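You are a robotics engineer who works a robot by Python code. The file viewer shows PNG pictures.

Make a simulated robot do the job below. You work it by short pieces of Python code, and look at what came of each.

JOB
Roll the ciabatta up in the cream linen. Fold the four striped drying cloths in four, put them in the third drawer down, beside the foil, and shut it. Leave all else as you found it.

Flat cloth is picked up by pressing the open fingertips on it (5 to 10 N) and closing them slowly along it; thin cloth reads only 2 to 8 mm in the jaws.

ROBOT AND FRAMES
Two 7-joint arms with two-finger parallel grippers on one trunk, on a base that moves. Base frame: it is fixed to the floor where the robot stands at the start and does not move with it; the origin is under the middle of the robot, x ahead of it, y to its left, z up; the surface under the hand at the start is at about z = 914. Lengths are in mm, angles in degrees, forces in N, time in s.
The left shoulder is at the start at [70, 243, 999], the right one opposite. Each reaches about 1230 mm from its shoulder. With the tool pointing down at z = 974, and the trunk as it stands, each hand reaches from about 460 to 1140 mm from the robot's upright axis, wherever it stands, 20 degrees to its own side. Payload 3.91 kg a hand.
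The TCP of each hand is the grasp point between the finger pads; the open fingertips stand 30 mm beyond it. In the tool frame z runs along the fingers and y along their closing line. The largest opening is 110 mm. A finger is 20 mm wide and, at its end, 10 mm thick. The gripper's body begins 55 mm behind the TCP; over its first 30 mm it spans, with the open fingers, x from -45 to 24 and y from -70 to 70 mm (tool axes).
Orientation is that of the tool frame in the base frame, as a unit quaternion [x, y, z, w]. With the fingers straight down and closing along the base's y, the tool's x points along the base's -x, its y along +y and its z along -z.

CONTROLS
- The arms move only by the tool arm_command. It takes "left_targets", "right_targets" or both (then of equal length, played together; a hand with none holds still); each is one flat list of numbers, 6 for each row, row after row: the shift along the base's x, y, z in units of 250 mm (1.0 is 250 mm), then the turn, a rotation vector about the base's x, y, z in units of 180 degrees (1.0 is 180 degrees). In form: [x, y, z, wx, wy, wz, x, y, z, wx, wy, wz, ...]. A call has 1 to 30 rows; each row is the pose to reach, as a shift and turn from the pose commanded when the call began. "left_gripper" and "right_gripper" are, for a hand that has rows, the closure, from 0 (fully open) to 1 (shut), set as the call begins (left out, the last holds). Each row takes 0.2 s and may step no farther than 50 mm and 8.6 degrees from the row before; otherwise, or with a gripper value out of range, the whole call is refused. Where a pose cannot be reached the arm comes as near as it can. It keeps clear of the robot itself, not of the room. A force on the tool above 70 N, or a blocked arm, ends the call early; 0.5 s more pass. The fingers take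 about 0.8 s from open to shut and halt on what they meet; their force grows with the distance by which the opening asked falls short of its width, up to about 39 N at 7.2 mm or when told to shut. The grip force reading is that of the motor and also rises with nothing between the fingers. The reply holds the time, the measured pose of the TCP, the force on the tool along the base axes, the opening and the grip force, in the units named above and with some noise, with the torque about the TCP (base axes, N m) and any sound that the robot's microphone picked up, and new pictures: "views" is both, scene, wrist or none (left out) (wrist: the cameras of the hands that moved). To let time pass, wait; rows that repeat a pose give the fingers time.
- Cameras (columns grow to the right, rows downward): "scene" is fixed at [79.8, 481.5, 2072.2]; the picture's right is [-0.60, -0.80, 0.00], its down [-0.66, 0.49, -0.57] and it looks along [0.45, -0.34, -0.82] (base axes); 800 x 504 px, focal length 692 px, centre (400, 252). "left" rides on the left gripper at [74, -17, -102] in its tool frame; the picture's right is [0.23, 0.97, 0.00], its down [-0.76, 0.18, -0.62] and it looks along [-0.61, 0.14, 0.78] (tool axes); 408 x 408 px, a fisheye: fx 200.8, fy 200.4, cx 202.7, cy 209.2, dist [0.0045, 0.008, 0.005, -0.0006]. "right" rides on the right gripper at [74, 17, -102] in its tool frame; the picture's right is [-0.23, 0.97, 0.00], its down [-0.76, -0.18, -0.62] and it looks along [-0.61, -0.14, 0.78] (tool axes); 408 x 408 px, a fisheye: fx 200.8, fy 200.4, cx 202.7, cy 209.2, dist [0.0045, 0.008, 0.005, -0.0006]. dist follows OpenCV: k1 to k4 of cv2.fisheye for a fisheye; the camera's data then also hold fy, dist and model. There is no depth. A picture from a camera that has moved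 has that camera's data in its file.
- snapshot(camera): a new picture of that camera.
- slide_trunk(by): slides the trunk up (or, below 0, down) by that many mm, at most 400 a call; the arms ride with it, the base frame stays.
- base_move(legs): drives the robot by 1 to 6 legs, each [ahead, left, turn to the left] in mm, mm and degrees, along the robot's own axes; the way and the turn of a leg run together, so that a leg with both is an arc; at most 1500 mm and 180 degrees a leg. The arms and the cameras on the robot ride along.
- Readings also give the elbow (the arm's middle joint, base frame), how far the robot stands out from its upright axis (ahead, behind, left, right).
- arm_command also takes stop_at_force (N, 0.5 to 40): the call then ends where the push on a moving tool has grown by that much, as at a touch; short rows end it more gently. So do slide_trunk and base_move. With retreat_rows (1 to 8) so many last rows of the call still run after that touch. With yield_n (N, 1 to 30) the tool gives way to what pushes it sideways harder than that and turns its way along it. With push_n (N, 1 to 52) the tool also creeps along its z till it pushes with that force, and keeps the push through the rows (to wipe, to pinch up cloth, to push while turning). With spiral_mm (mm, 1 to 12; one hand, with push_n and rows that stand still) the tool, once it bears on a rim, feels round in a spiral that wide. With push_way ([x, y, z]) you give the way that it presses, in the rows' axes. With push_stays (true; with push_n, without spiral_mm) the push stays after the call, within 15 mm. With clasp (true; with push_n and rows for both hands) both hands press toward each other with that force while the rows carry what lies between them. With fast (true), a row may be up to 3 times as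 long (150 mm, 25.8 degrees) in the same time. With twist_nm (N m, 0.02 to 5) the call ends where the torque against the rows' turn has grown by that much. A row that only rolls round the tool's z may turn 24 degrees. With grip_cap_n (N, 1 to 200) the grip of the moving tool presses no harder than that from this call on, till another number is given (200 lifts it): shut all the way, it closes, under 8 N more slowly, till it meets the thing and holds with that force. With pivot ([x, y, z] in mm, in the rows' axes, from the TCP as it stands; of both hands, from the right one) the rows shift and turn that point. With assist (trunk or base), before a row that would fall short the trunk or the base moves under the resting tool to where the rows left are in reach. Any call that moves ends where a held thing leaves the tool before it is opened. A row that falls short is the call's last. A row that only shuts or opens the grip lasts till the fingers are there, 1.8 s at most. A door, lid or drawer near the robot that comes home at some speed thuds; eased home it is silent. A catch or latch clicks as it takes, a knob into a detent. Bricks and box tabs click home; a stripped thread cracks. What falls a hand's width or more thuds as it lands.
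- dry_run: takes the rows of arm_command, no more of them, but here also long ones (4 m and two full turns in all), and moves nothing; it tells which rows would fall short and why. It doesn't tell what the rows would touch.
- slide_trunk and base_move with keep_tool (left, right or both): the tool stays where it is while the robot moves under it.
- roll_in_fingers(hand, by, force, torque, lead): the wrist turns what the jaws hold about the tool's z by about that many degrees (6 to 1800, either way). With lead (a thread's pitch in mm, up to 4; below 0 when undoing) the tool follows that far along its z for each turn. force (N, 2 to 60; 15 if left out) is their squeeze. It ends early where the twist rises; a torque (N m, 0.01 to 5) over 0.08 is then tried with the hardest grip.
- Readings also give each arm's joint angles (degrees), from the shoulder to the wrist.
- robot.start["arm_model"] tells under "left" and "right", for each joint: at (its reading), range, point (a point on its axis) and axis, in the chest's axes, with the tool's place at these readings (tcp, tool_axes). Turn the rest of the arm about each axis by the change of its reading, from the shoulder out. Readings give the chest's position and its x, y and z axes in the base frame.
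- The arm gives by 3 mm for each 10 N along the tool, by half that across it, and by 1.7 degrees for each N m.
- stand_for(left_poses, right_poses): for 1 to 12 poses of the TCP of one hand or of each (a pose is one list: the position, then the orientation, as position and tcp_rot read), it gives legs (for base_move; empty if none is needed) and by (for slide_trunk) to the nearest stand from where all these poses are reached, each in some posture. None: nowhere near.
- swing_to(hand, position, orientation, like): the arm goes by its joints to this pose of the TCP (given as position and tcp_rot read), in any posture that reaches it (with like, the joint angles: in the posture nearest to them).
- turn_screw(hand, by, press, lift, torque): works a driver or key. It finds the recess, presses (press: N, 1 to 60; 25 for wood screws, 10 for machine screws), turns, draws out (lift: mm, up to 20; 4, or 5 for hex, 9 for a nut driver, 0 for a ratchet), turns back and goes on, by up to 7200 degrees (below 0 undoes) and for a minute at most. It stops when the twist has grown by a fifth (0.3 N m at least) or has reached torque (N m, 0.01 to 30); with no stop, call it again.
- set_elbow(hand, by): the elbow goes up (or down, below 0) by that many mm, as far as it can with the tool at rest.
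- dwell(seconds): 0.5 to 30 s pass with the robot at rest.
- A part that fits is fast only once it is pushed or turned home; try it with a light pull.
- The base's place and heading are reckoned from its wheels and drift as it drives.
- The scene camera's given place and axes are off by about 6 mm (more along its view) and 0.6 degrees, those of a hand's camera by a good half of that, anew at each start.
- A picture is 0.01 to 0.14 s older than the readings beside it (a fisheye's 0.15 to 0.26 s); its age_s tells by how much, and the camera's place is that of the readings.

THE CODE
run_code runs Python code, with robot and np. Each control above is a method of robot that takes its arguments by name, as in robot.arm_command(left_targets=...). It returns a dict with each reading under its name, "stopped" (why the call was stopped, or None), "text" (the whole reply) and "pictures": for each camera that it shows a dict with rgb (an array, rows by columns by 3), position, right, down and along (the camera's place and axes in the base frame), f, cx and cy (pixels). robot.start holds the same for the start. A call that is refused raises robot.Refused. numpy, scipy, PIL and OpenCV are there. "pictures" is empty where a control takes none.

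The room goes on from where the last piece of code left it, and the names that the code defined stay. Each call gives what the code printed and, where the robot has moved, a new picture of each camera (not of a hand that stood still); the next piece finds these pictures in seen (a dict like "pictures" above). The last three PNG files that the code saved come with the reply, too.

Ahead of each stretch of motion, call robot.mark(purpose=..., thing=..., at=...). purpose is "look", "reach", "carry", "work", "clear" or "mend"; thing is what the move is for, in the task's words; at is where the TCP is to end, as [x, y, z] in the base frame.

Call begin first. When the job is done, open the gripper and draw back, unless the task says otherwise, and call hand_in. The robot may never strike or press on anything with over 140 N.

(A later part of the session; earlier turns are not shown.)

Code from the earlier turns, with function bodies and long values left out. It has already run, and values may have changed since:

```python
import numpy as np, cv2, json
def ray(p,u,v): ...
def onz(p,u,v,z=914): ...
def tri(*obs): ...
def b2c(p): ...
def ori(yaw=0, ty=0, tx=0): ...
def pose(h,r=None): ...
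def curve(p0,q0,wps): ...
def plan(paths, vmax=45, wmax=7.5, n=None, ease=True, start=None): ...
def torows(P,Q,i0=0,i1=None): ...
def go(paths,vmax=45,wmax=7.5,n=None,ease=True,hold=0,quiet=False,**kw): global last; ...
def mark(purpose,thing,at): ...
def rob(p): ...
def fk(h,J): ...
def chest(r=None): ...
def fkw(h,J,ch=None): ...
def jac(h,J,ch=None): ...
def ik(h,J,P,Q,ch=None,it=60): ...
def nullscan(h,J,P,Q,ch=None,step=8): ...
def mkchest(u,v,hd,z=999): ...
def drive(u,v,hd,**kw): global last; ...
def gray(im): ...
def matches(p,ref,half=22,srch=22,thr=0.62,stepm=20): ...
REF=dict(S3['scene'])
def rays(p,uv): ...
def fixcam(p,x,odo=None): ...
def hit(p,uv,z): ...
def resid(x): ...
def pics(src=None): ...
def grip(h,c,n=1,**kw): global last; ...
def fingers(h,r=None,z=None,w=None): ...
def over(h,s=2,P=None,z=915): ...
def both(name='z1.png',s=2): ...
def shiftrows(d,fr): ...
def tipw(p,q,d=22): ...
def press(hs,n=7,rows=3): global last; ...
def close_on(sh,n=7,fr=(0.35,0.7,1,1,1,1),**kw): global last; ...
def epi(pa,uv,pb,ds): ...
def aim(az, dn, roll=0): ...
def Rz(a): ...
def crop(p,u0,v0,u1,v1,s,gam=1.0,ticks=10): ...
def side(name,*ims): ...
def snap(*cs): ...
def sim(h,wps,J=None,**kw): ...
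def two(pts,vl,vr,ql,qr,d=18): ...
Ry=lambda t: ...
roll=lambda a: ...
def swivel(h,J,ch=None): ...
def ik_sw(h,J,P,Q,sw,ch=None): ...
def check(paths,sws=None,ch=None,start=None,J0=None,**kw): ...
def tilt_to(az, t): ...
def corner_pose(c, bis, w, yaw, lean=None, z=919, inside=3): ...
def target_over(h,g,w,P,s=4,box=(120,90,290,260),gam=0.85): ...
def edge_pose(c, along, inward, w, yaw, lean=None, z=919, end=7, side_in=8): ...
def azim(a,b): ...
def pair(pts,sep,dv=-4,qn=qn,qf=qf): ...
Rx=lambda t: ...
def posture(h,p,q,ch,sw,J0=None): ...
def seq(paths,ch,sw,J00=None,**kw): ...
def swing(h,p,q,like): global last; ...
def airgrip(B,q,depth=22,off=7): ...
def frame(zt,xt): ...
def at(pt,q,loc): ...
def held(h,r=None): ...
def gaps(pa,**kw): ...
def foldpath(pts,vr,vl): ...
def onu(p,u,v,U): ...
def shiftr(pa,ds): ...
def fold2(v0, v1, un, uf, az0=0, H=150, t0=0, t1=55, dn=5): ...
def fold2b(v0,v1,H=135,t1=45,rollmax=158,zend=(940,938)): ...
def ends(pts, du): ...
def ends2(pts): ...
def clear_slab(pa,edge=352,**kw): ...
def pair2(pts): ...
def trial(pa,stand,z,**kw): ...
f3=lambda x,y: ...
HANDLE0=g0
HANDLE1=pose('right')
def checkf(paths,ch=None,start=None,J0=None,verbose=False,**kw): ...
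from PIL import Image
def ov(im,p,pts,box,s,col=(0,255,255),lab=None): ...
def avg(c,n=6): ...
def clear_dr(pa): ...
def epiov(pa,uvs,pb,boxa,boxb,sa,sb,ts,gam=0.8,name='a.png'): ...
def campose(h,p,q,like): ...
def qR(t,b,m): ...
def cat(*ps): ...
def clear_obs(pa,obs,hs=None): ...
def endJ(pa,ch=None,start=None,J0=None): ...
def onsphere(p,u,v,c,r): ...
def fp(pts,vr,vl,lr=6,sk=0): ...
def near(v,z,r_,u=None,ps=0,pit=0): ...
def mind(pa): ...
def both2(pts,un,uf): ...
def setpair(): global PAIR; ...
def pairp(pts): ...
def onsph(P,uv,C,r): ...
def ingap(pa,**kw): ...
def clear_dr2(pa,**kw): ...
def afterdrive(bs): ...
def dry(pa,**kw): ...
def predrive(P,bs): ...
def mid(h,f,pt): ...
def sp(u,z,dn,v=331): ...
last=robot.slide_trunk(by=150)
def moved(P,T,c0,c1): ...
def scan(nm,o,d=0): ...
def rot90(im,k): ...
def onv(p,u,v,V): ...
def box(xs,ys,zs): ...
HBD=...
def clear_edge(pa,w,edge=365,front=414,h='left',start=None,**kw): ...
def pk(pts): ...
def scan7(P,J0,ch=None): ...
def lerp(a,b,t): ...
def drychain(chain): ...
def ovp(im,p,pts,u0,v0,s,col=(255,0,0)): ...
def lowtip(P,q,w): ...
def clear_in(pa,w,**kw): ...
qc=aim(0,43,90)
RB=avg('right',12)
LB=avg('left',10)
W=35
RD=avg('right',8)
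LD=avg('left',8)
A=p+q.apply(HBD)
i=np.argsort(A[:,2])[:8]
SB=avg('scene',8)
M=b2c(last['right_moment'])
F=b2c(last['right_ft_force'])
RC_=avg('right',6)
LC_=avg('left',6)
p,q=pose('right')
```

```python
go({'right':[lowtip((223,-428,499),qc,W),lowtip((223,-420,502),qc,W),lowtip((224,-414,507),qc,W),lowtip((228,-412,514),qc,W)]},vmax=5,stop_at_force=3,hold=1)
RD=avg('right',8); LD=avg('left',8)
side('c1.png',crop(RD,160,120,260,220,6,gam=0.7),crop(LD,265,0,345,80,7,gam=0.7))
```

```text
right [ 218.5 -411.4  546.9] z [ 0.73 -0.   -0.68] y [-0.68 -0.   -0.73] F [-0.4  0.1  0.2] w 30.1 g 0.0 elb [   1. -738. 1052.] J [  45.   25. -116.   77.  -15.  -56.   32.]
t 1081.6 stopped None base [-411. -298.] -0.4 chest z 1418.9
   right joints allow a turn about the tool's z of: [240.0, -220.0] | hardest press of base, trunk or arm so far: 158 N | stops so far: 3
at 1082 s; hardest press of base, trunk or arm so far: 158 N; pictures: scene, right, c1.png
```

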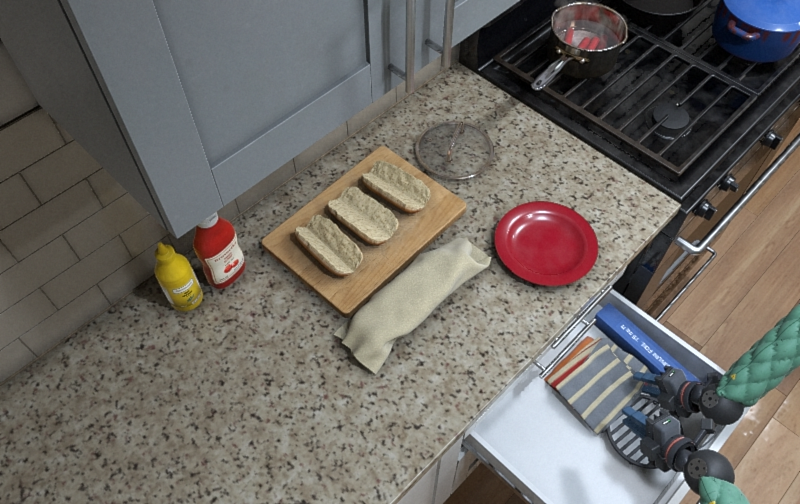

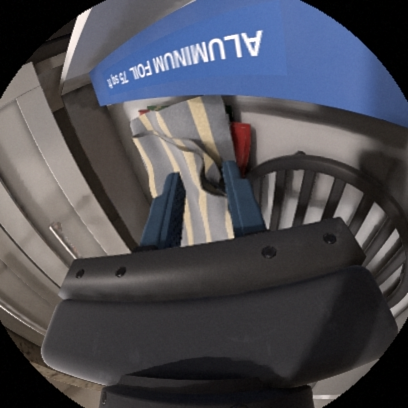

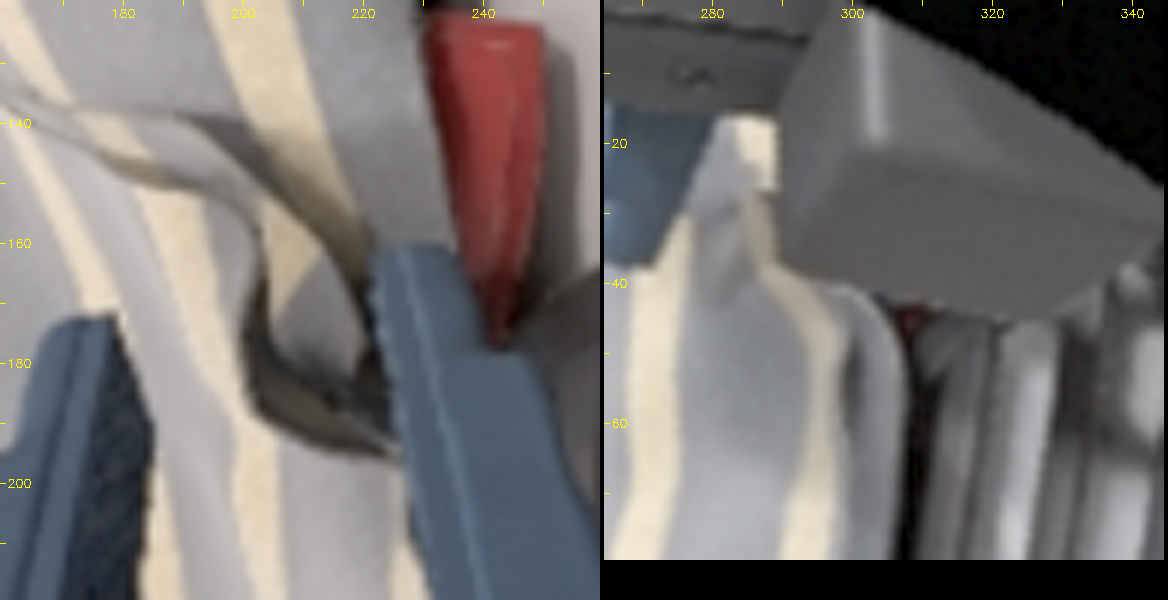

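```python
SB=avg('scene',10); RD=avg('right',12)
p,q=pose('right')
for nm,px in [('L3 corner',(218,181)),('L3 edge',(219,168)),('L3 edge',(210,154)),('L4 corner',(226,196)),('L4 ridge',(202,188)),('L4 edge',(202,160))]:
    o,d=ray(RD,*px); print(nm,[np.round(q.inv().apply(o+d*t-p)).astype(int).tolist() for t in (125,135,145,155,165)])
side('c1.png',crop(RD,180,130,245,210,10,gam=0.6,ticks=5),crop(SB,615,355,665,405,12,gam=0.8,ticks=5))
print(q.inv().apply(tri((RD,205,172),(LD,288,37))[0]-p), tri((RD,205,172),(LD,288,37)))
```

```text
L3 corner [[10, 13, 4], [5, 12, 13], [0, 12, 21], [-6, 12, 30], [-11, 11, 39]]
L3 edge [[17, 15, 8], [12, 15, 17], [7, 15, 26], [3, 14, 35], [-2, 14, 44]]
L3 edge [[25, 11, 12], [22, 11, 21], [18, 10, 30], [14, 10, 40], [10, 9, 49]]
L4 corner [[1, 16, -1], [-5, 16, 7], [-10, 16, 15], [-16, 15, 23], [-22, 15, 31]]
L4 ridge [[8, 2, 2], [3, 1, 11], [-2, 0, 19], [-7, -1, 28], [-13, -3, 36]]
L4 edge [[23, 6, 11], [19, 5, 20], [15, 4, 29], [11, 3, 38], [7, 2, 47]]
[-0.61031396  5.47568359 37.73683941] (array([ 242.3, -410.8,  517.1]), [2.9, 2.9])
at 1082 s; hardest press of base, trunk or arm so far: 158 N; pictures: c1.png
```

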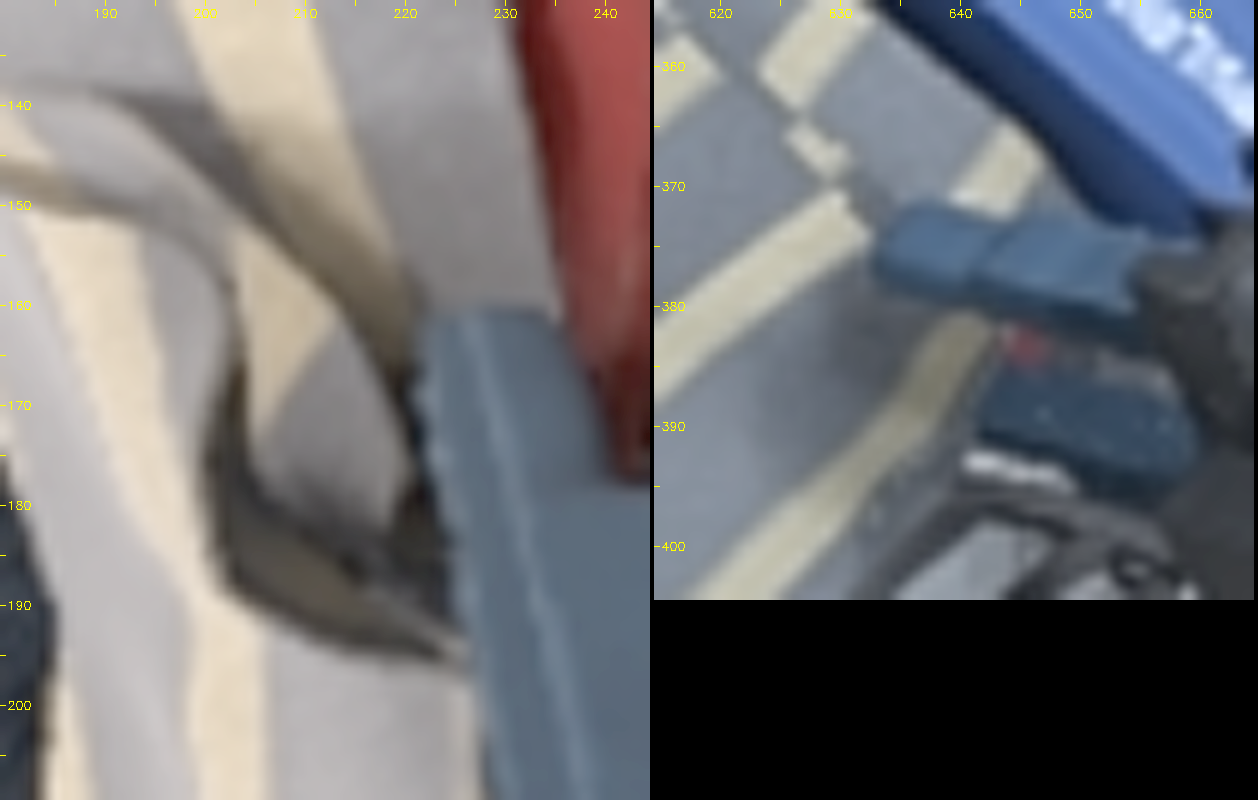

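```python
grip('right',1-42/110,n=3)
RD=avg('right',10); SB=avg('scene',8)
side('c1.png',crop(RD,175,130,255,215,9,gam=0.6,ticks=5),crop(SB,615,355,665,405,11,gam=0.8,ticks=5))
```

```text
right [ 217.9 -411.7  547.5] z [ 0.73 -0.   -0.68] y [-0.68 -0.   -0.73] F [-0.4  0.2  0.4] w 42.2 g 0.1 elb [   0. -739. 1052.] J [  45.   25. -116.   77.  -15.  -56.   32.]
t 1082.6 stopped None base [-411. -298.] -0.4 chest z 1418.9
   right joints allow a turn about the tool's z of: [240.0, -220.0] | hardest press of base, trunk or arm so far: 158 N | stops so far: 3
at 1083 s; hardest press of base, trunk or arm so far: 158 N; pictures: scene, right, c1.png
```

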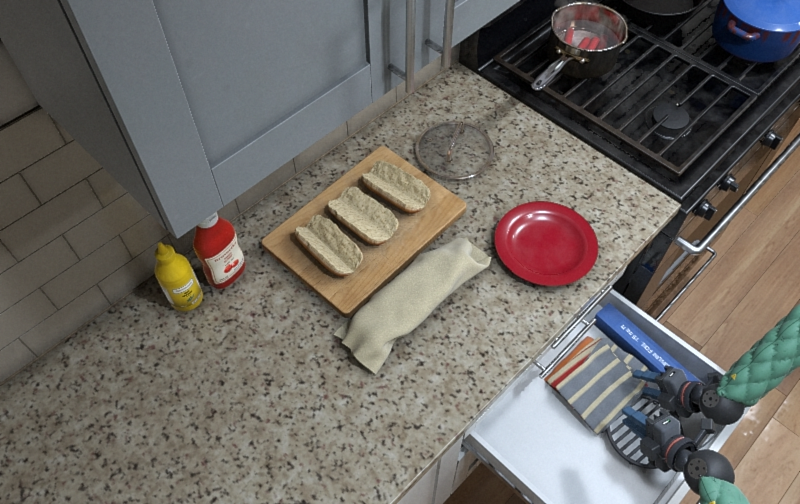

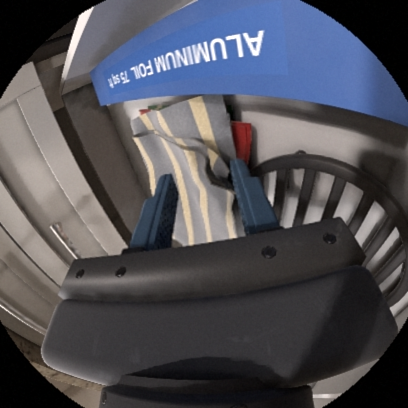

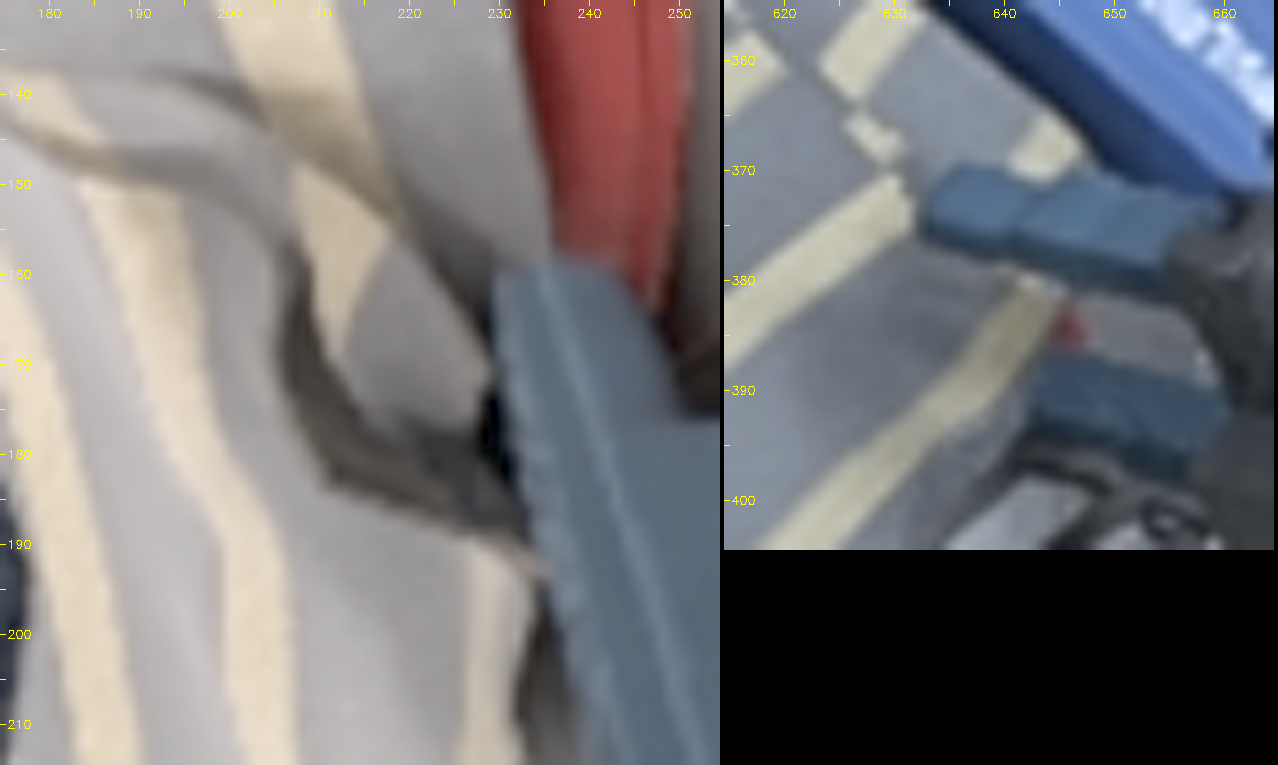

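```python
go({'right':[lowtip((227,-411,512),qc,24+5)]},n=1,hold=1,right_gripper=1-24/110,quiet=True)
go({'right':[lowtip((230,-411,513.5),qc,12+5)]},n=1,hold=1,right_gripper=1-12/110,quiet=True)
go({'right':[lowtip((232,-411,515),qc,5)]},n=1,hold=3,right_gripper=1.0)
RD=avg('right',10); SB=avg('scene',8)
side('c1.png',crop(RD,160,125,245,215,8,gam=0.6,ticks=5),crop(SB,615,355,665,405,11,gam=0.8,ticks=5))
```

```text
right [ 211.6 -411.5  537.5] z [ 0.73 -0.   -0.68] y [-0.68 -0.   -0.73] F [0.  0.3 0.1] w 3.6 g 4.5 elb [  -4. -735. 1046.] J [  44.   24. -116.   76.  -16.  -56.   33.]
t 1084.8 stopped None base [-411. -298.] -0.4 chest z 1418.9
   right joints allow a turn about the tool's z of: [240.0, -220.0] | hardest press of base, trunk or arm so far: 158 N | stops so far: 3
at 1085 s; hardest press of base, trunk or arm so far: 158 N; pictures: scene, right, c1.png
```

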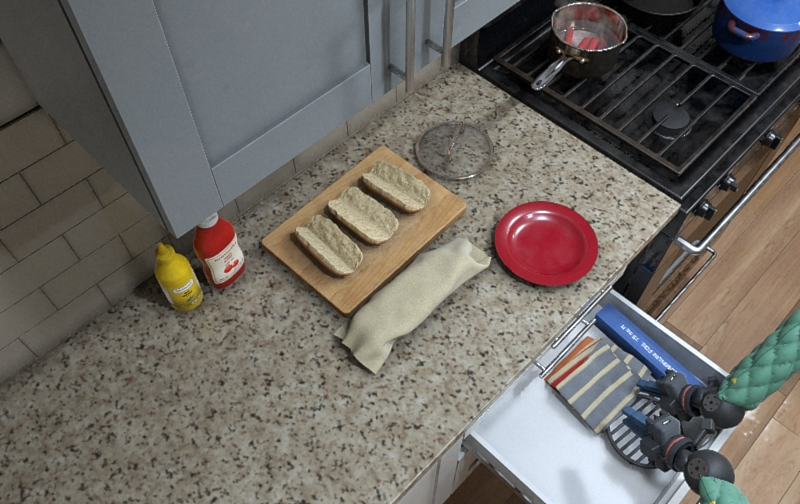

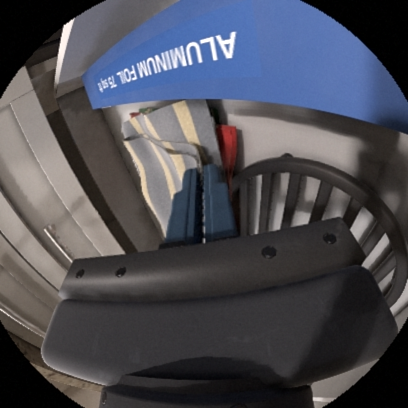

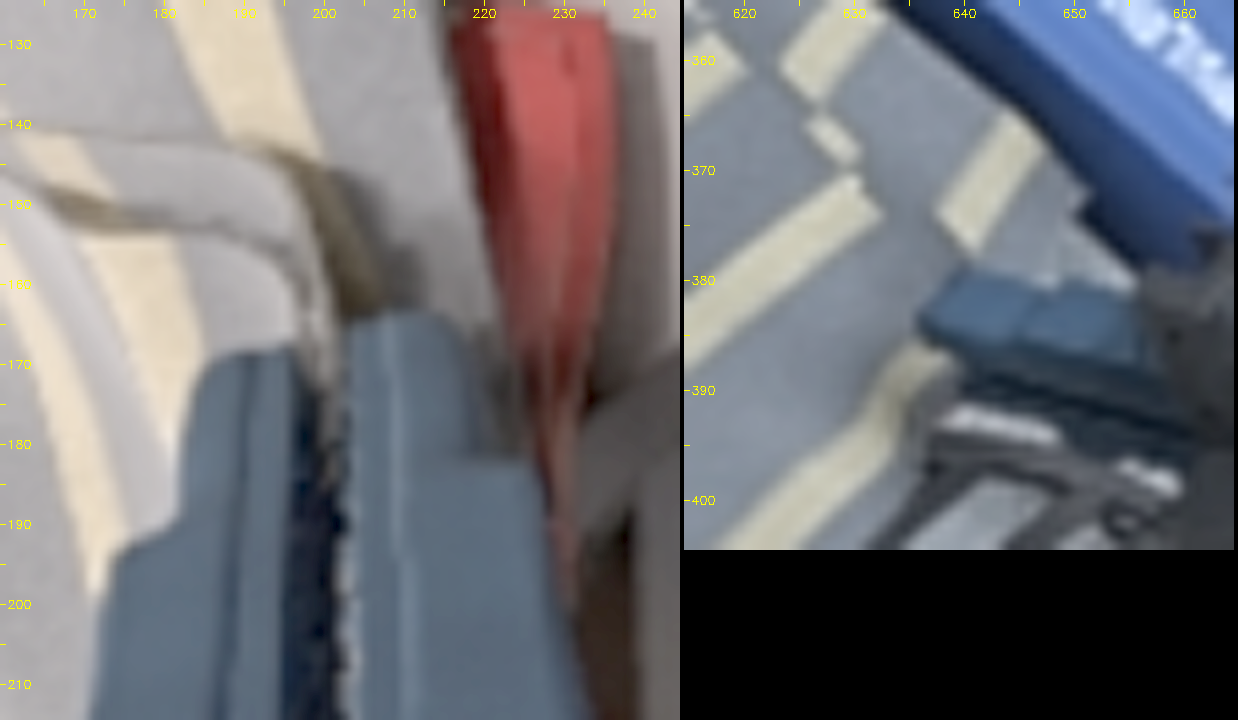

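```python
p,q=pose('right'); T0=p+q.apply([0,0,30]); print(T0)
pa={'right':[tipw(T0+[0,-5,12],aim(-1,43,90),30),tipw(T0+[2,-22,19],aim(-3,42,90),30),tipw(T0+[3,-39,18],aim(-4,42,90),30)]}
go(pa,vmax=6,stop_at_force=4,hold=2)
RD=avg('right',8); SB=avg('scene',8); LD=avg('left',6)
side('c1.png',crop(RD,110,100,260,250,4,gam=0.6),crop(SB,540,325,680,445,5,gam=0.8))
```

```text
[ 233.47636573 -411.46550519  516.95009369]
right [ 214.3 -448.4  554.9] z [ 0.74 -0.05 -0.67] y [-0.67  0.05 -0.74] F [0.  0.3 0. ] w 3.6 g 4.4 elb [ -10. -764. 1057.] J [  45.   28. -115.   80.  -16.  -59.   34.]
t 1087.5 stopped None base [-411. -298.] -0.4 chest z 1418.3
   right joints allow a turn about the tool's z of: [240.0, -230.0] | hardest press of base, trunk or arm so far: 158 N | stops so far: 3
at 1088 s; hardest press of base, trunk or arm so far: 158 N; pictures: scene, right, c1.png
```

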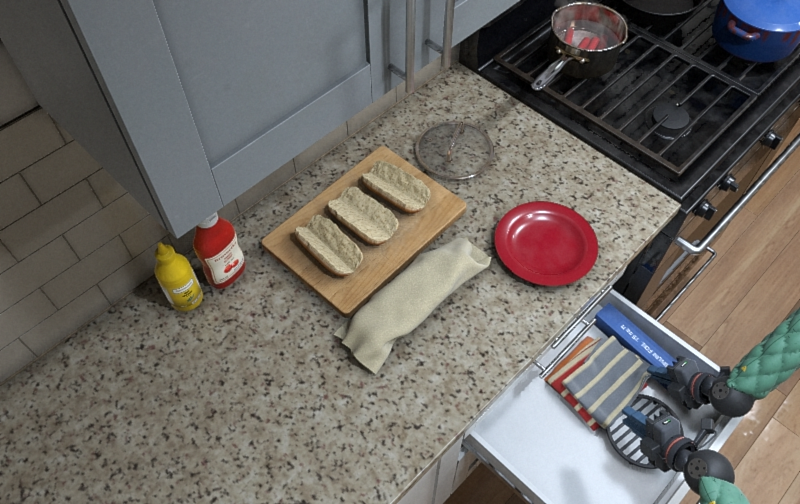

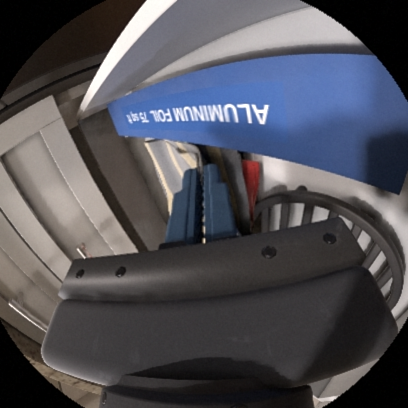

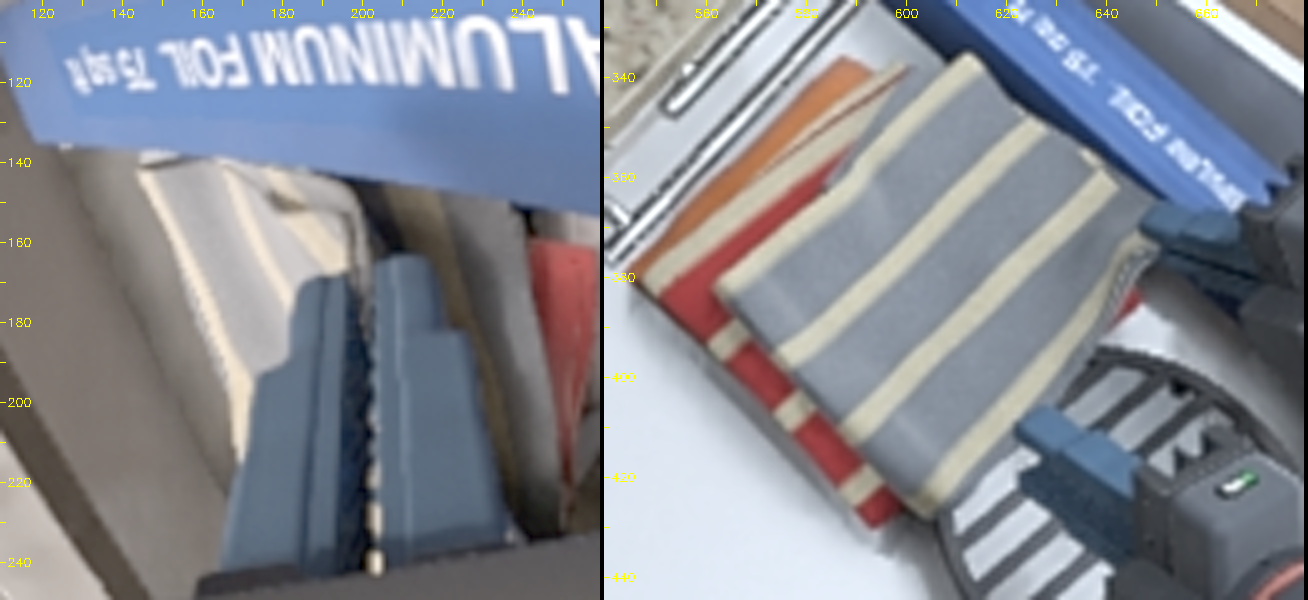

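```python
p,q=pose('right')
mark('clear','striped drying cloth (blue)',p+[-40,15,95])
grip('right',1-16/110,n=2)
go({'right':[(p+[-16,1,7],q),(p+[-32,6,32],q),(p+[-40,15,95],q)]},vmax=16)
RD=avg('right',10); SB=avg('scene',10); LD=avg('left',8)
Image.fromarray(crop(SB,530,315,690,450,6)).save('c1.png')
side('c2.png',crop(LD,205,0,335,175,4,gam=0.8),crop(RD,165,50,325,230,4,gam=0.8))
```

```text
right [ 214.2 -448.   555.2] z [ 0.74 -0.06 -0.67] y [-0.67  0.05 -0.74] F [-0.1  0.2  0. ] w 15.5 g 0.1 elb [ -10. -764. 1056.] J [  44.   28. -115.   80.  -16.  -59.   34.]
t 1088.4 stopped None base [-411. -298.] -0.4 chest z 1418.3
   right joints allow a turn about the tool's z of: [240.0, -230.0] | hardest press of base, trunk or arm so far: 158 N | stops so far: 3
right [ 175.1 -433.5  649.1] z [ 0.74 -0.05 -0.68] y [-0.67  0.05 -0.74] F [0.  0.3 0.1] w 15.5 g 0.0 elb [  -4. -810. 1096.] J [  49.   33. -116.   96.  -13.  -69.   30.]
t 1091.3 stopped None base [-411. -298.] -0.4 chest z 1418.2
   right joints allow a turn about the tool's z of: [240.0, -220.0] | hardest press of base, trunk or arm so far: 158 N | stops so far: 3
at 1091 s; hardest press of base, trunk or arm so far: 158 N; pictures: scene, right, c1.png, c2.png
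```

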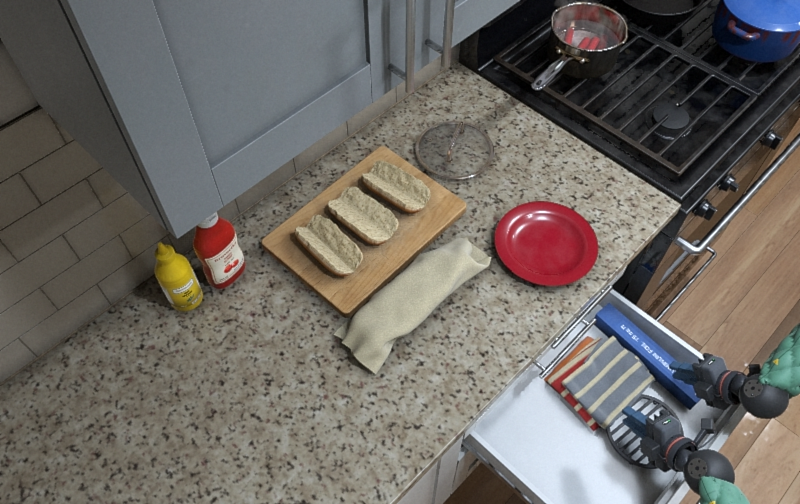

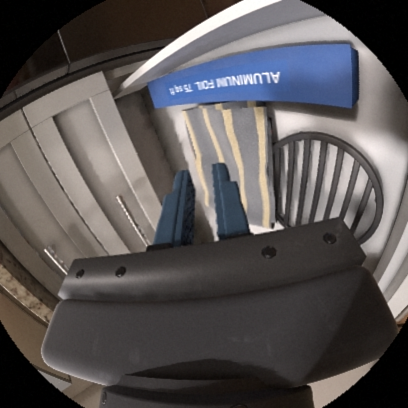

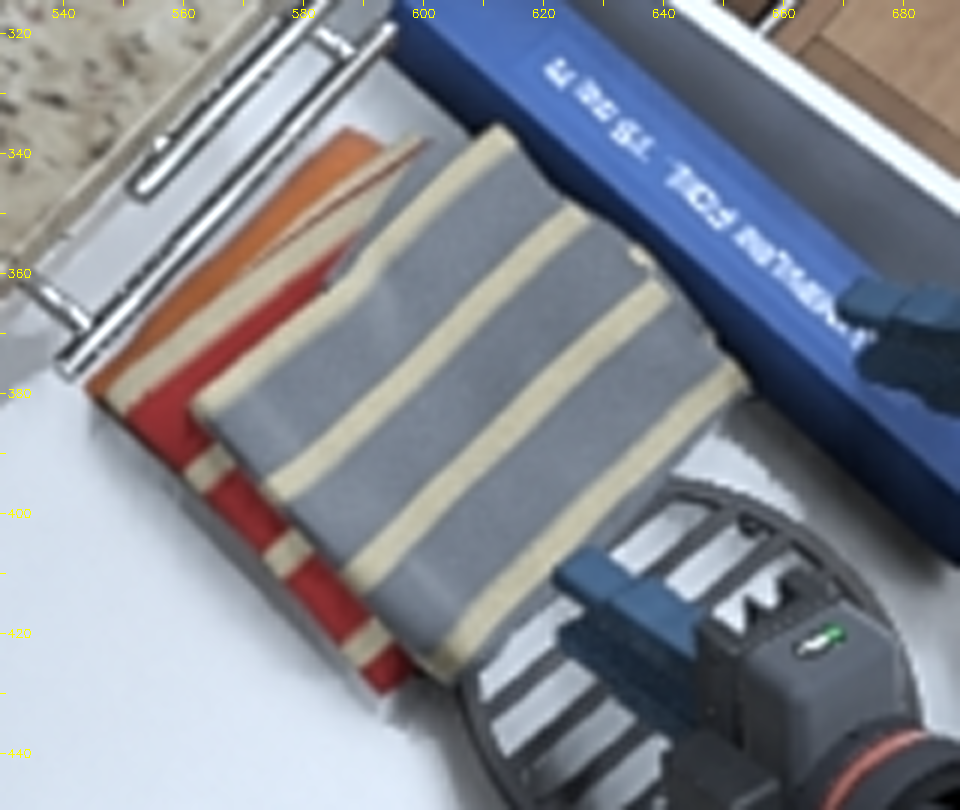

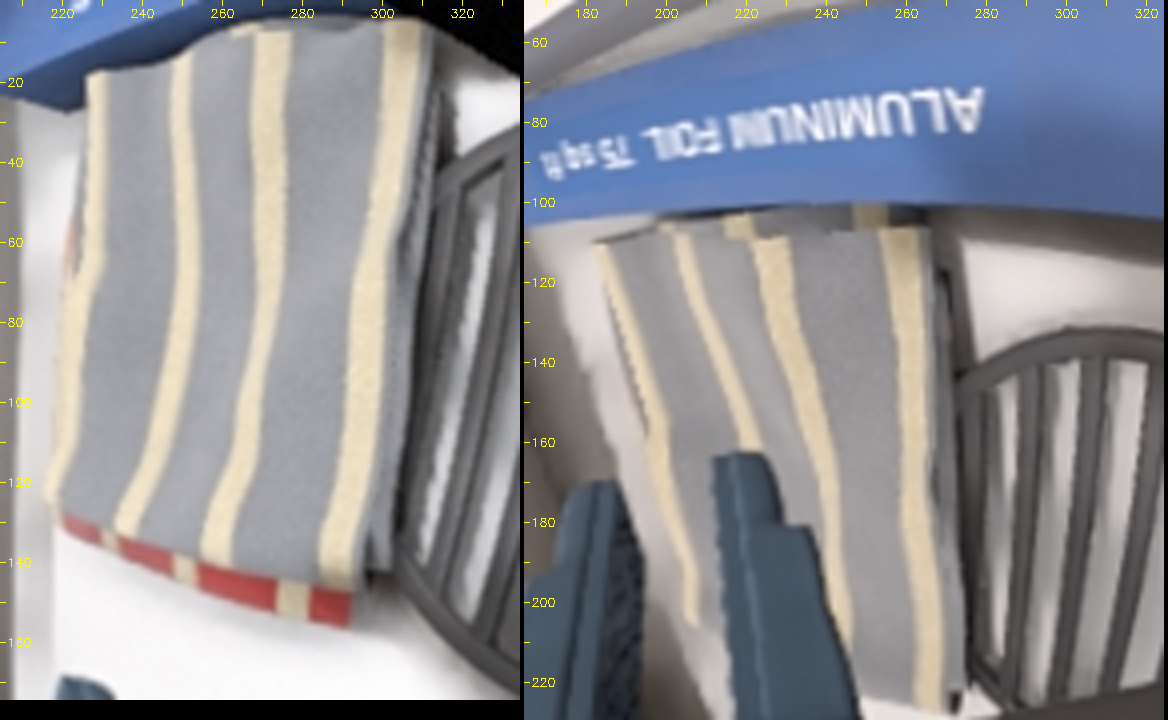

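```python
print('top of stack',tri((LD,217,124),(RD,206,205),(SB,563,381)),tri((LD,228,18),(RD,183,110),(SB,612,336)))
print(HANDLE0[0],HANDLE1[0]); print([l for l in last['text'].split('\n') if 'stands' in l or 'trunk' in l])
pl,ql=pose('left'); qh=aim(1.5,28,90); HB1=np.array([-20,-298,516.])
pa={'left':[(np.array([150,-170,760.]),ql),(np.array([110,-20,860.]),Rz(6)*ql),(np.array([70,110,930.]),Rz(12)*ql),(np.array([60,140,945.]),Rz(13)*ql)],
    'right':[(np.array([110,-405,680.]),aim(-2,42,90)),(np.array([0,-350,685.]),aim(0,40,90)),(np.array([-75,-312,635.]),aim(1,36,90)),tipw(HB1-qh.apply([0,0,32]),qh,30)]}
mind(pa); dry(pa); checkf(pa)
h1=tipw(HB1+qh.apply([0,0,16]),qh,30)
drychain({'left':pa['left']+[pa['left'][-1]]*4,'right':pa['right']+[h1]+[(h1[0]+np.array([1,0.027,0])*d,qh) for d in(130,270,409)]})
```

```text
top of stack (array([ 355.5, -285.9,  531. ]), [1.0, 3.8, 3.0]) (array([ 344.3, -469.4,  523.8]), [3.6, 1.6, 2.4])
[ 366.58092817 -285.81188411  525.2       ] [ -42.09475164 -298.24726635  525.1       ]
['trunk travel left (down, up): [-864.0, 76.0]', 'stands out: [630.0, 270.0, 470.0, 610.0]', 'hardest press of base, trunk or arm so far: 158 N']
hand to hand 45
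every row is in reach
left free end [-43.  57.   1. 133. -12. -38. 152.] min [-43.  16. -37.  94. -33. -42. 134.] max [ -6.  57.   1. 133. -12. -32. 152.] elb [-506.  402. 1179.] []
right free end [  29.   17. -124.   84.  -37.  -89.   40.] min [  29.   17. -124.   84.  -37.  -91.   28.] max [  48.   34. -115.  108.  -12.  -68.   40.] elb [-106. -668.  949.] []
every row is in reach
at 1091 s; hardest press of base, trunk or arm so far: 158 N; pictures: scene
```

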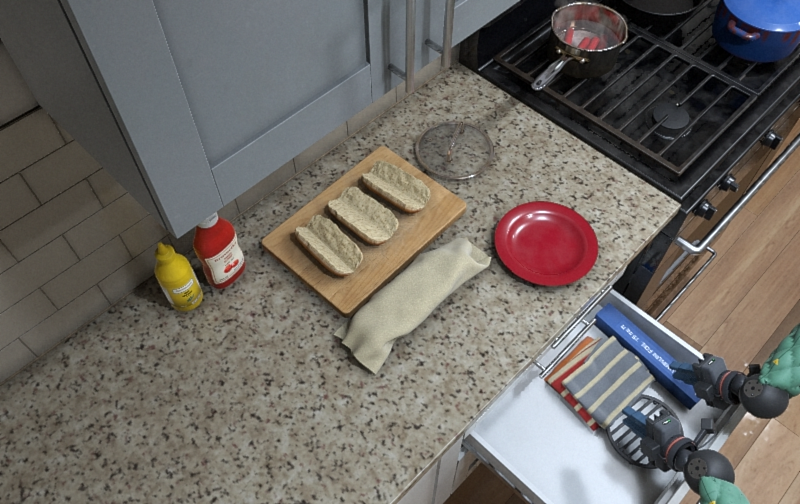

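```python
pa['left']=[(np.array([170,-160,770.]),ql),(np.array([170,-20,880.]),Rz(6)*ql),(np.array([170,90,975.]),Rz(11)*ql),(np.array([170,120,1000.]),Rz(13)*ql)]
pa['right'][-1]=tipw(HB1-qh.apply([0,0,40])+[0,0,6],qh,30)
mind(pa); dry(pa); checkf(pa)
Ps,Qs=plan(pa)['right']; Fg=box((-10,10),(-38,-22,22,38),(30,0,-30))
print('front clearance',np.round([min(np.hypot(np.maximum(0,np.maximum(5-X[:,0],X[:,0]-40)),np.maximum(0,X[:,2]-597))) for X in [p+q.apply(np.vstack([HBD,Fg])) for p,q in zip(Ps,Qs)]]))
mark('reach','third drawer handle',h1[0])
go(pa,vmax=36,right_gripper=1-44/110,left_gripper=0.0,hold=1)
RH=avg('right',6); SH=avg('scene',6)
im=crop(RH,100,0,330,260,3,gam=0.8); ovp(im,RH,[HB1+[0,dv,0] for dv in(-110,-50,0,50,110)],100,0,3)
side('c1.png',im,crop(SH,670,410,770,504,6))
```

```text
hand to hand 45
every row is in reach
left free end [-20.  61.  -9. 131.   2. -47. 145.] min [-20.  16. -37.  94. -33. -47. 134.] max [ -6.  61.  -9. 131.   2. -32. 145.] elb [-393.  414. 1152.] []
right free end [  29.   17. -124.   85.  -37.  -90.   39.] min [  29.   17. -124.   85.  -37.  -91.   28.] max [  48.   34. -115.  108.  -12.  -68.   39.] elb [-106. -673.  951.] []
front clearance [59. 58. 58. 64. 68. 53. 40. 39. 40. 46. 57. 61. 51. 41. 42.]
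left [169.9 121.1 999.7] z [ 0.85 -0.   -0.53] y [-0.53  0.08 -0.84] F [ 0.8 -1.1  0.8] w 109.8 g 0.1 elb [-396.  416. 1152.] J [-20.  60.  -9. 132.   2. -47. 145.]
right [ -82.3 -300.2  555.9] z [ 0.88  0.03 -0.47] y [-0.47 -0.02 -0.88] F [-0.3  0.3  0. ] w 44.5 g 0.0 elb [-106. -676.  951.] J [  29.   18. -124.   86.  -38.  -91.   39.]
t 1096.0 stopped None base [-411. -298.] -0.4 chest z 1417.6
   left joints allow a turn about the tool's z of: [350.0, -110.0] | right joints allow a turn about the tool's z of: [150.0, -220.0] | hardest press of base, trunk or arm so far: 158 N | stops so far: 3
at 1096 s; hardest press of base, trunk or arm so far: 158 N; pictures: scene, right, left, c1.png
```

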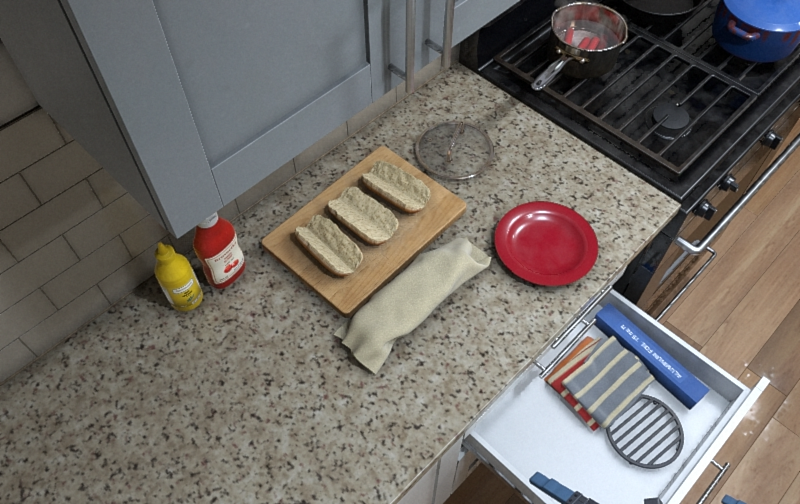

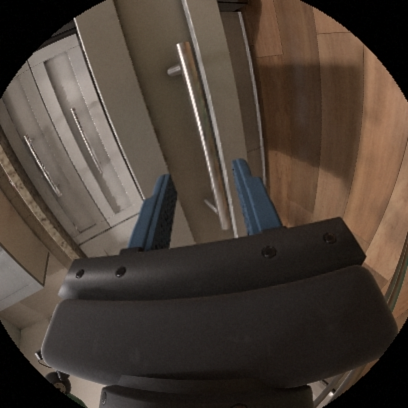

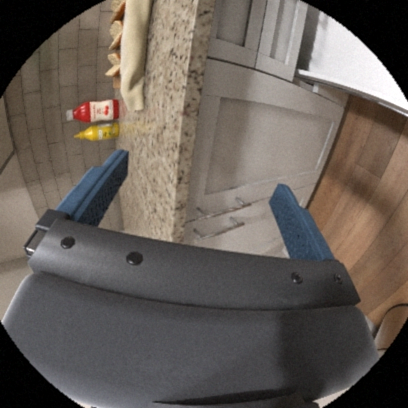

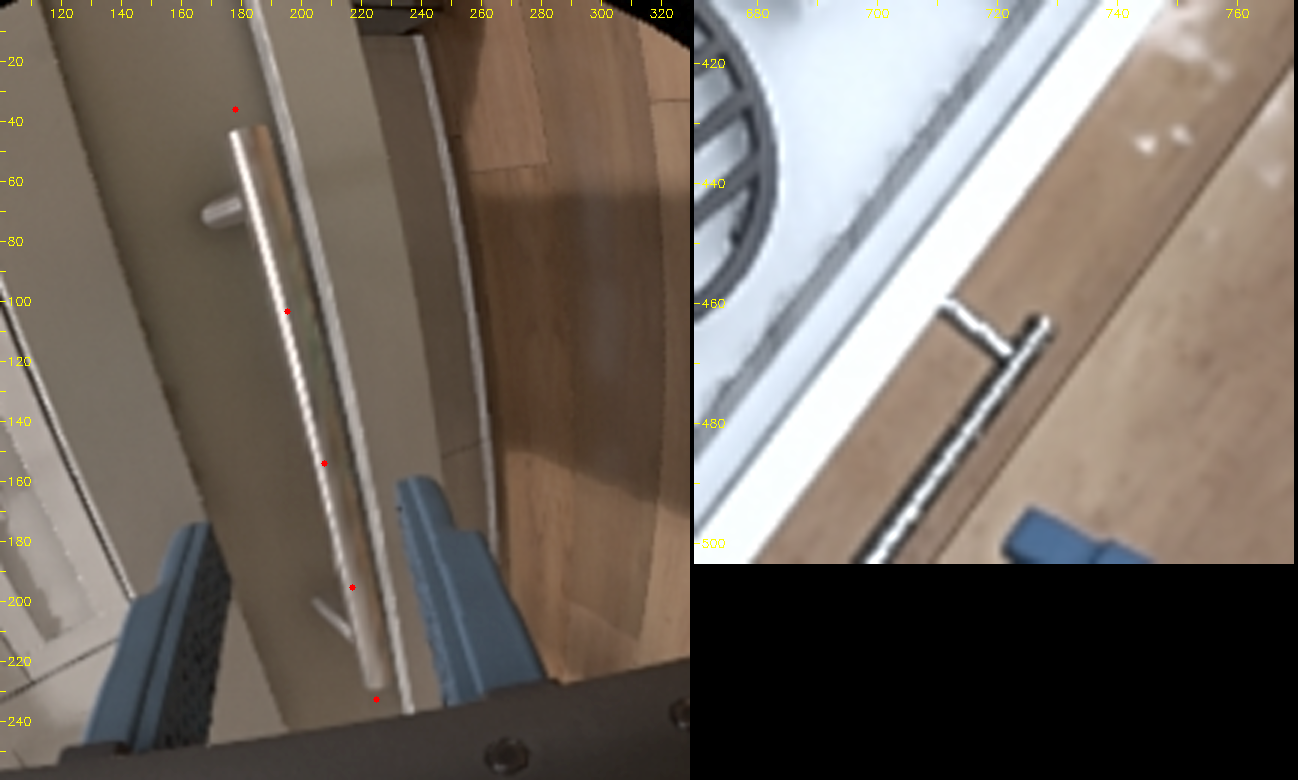

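```python
E,res=tri((RH,183,42),(SH,728,463)); print(E,res)
for px in [(199,103),(211,154),(220,196)]: print([np.round(onu(RH,*px,U),1).tolist() for U in(-30,-25,-20)])
HBm=onu(RH,211,154,E[0]-2.5); HBm[1]=-297; print(HBm)
h1=tipw(HBm+qh.apply([0,0,15]),qh,30)
go({'right':[tipw(HBm-qh.apply([0,0,15]),qh,30),h1]},vmax=14,stop_at_force=6)
if not last['stopped']: grip('right',1.0,n=3,grip_cap_n=25)
```

```text
[ -29.5 -399.7  516.9] [1.1, 1.1]
[[-30.0, -349.1, 517.3], [-25.0, -348.2, 514.9], [-20.0, -347.3, 512.6]]
[[-30.0, -301.7, 517.2], [-25.0, -299.2, 514.8], [-20.0, -296.7, 512.4]]
[[-30.0, -253.5, 517.2], [-25.0, -249.4, 514.8], [-20.0, -245.3, 512.5]]
[ -32.         -297.          518.10308519]
right [ -45.2 -297.3  524.8] z [ 0.88  0.03 -0.47] y [-0.47 -0.02 -0.88] F [-0.2  0.3  0.1] w 44.5 g 0.0 elb [-101. -659.  950.] J [  30.   16. -124.   80.  -37.  -86.   41.]
t 1098.5 stopped None base [-411. -298.] -0.4 chest z 1418.6
   right joints allow a turn about the tool's z of: [150.0, -230.0] | hardest press of base, trunk or arm so far: 158 N | stops so far: 3
right [ -43.1 -297.3  528. ] z [ 0.89  0.02 -0.46] y [-0.46 -0.01 -0.89] F [ 4.2 -2.9 13.3] w 11.7 g 24.5 elb [-101. -659.  950.] J [  30.   16. -123.   80.  -37.  -87.   41.]
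t 1100.7 stopped None base [-411. -298.] -0.4 chest z 1418.7
   right joints allow a turn about the tool's z of: [150.0, -230.0] | hardest press of base, trunk or arm so far: 158 N | stops so far: 3
at 1101 s; hardest press of base, trunk or arm so far: 158 N; pictures: scene, right
```

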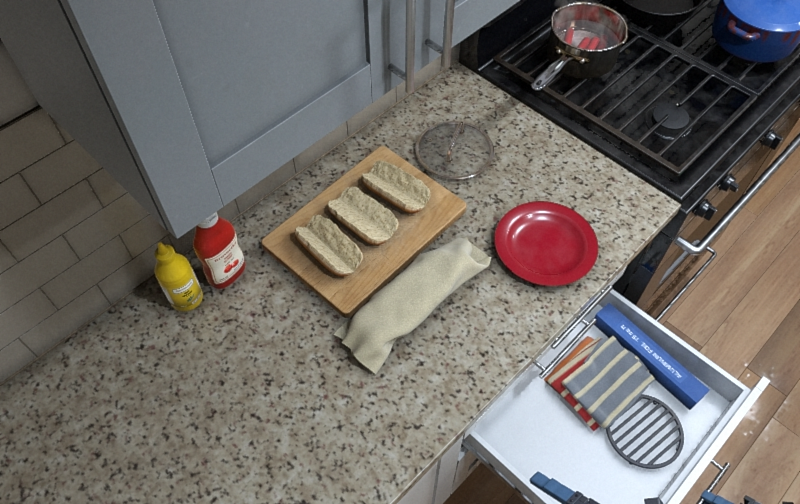

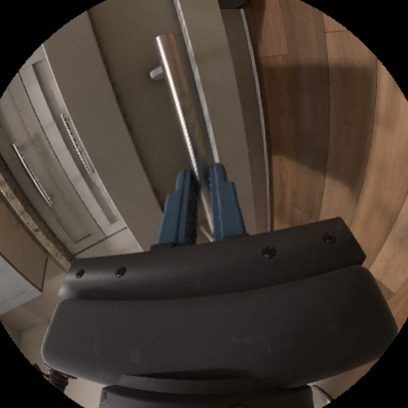

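```python
p,q=pose('right'); dv=np.array([1,0.027,0]); ph0=p.copy()
pa={'right':[(p+dv*20+[0,0,4],q),(p+dv*385+[0,0,4],q)]}
checkf(pa); mark('work','third drawer',p+dv*409)
go(pa,vmax=20,yield_n=8,hold=1)
```

```text
right free end [  42.    5. -116.   46.  -27.  -52.   44.] min [  30.    5. -123.   46.  -37.  -86.   41.] max [  42.   16. -116.   79.  -27.  -52.   44.] elb [   9. -554. 1012.] []
right [ 339.3 -286.9  528.5] z [ 0.88  0.02 -0.48] y [-0.48 -0.01 -0.88] F [-4.5 -1.9 -0.5] w 11.7 g 23.8 elb [  -5. -577.  997.] J [  40.    8. -108.   49.  -31.  -51.   39.]
t 1105.1 stopped None base [-411. -298.] -0.4 chest z 1418.5
   right joints allow a turn about the tool's z of: [150.0, -230.0] | hardest press of base, trunk or arm so far: 158 N | stops so far: 3
at 1105 s; hardest press of base, trunk or arm so far: 158 N; pictures: scene, right
```

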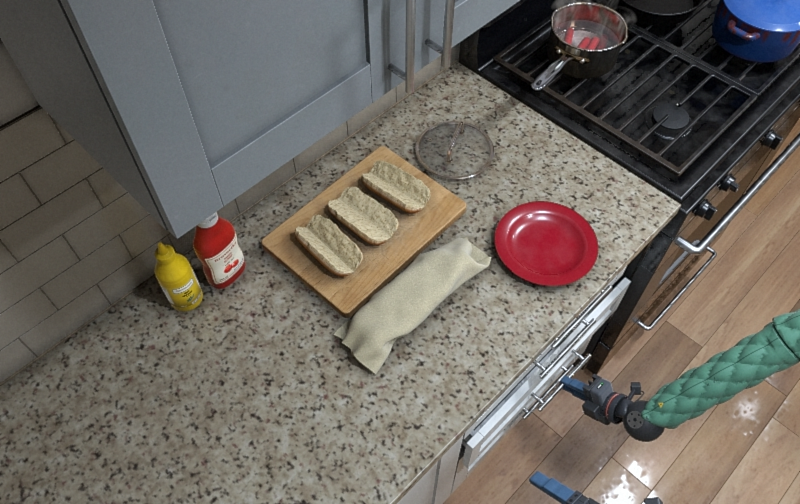

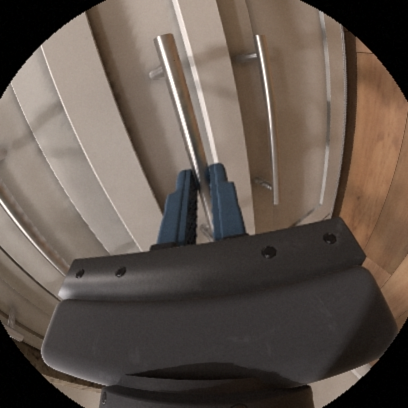

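```python
p,q=pose('right')
go({'right':[(p+dv*38,q)]},vmax=4,ease=False,stop_at_force=9)
print('travel',pose('right')[0]-ph0)
RH=avg('right',6); SH=avg('scene',8)
side('c1.png',crop(SH,440,260,660,504,3),crop(REF,440,260,660,504,3))
```

```text
right [ 364.1 -286.3  528.4] z [ 0.88  0.03 -0.47] y [-0.47 -0.01 -0.88] F [14.1  2.4 -5. ] w 11.7 g 24.4 elb [  -1. -561.  999.] J [  40.    6. -108.   45.  -32.  -49.   40.]
t 1106.8 stopped stopped in row 6 (right hand): the force on the tool changed by as much as was asked; the commanded pose now lies on the row's line, as far along as the tool got base [-411. -298.] -0.4 chest z 1418.5
   right joints allow a turn about the tool's z of: [150.0, -230.0] | hardest press of base, trunk or arm so far: 158 N | stops so far: 3 | stopped in row 6 (right hand): the force on the tool changed by as much as was asked; the commanded pose now lies on the row's line, as far along as the tool got
travel [407.15832636  11.03980404   0.4       ]
at 1107 s; hardest press of base, trunk or arm so far: 158 N; pictures: scene, right, c1.png
```

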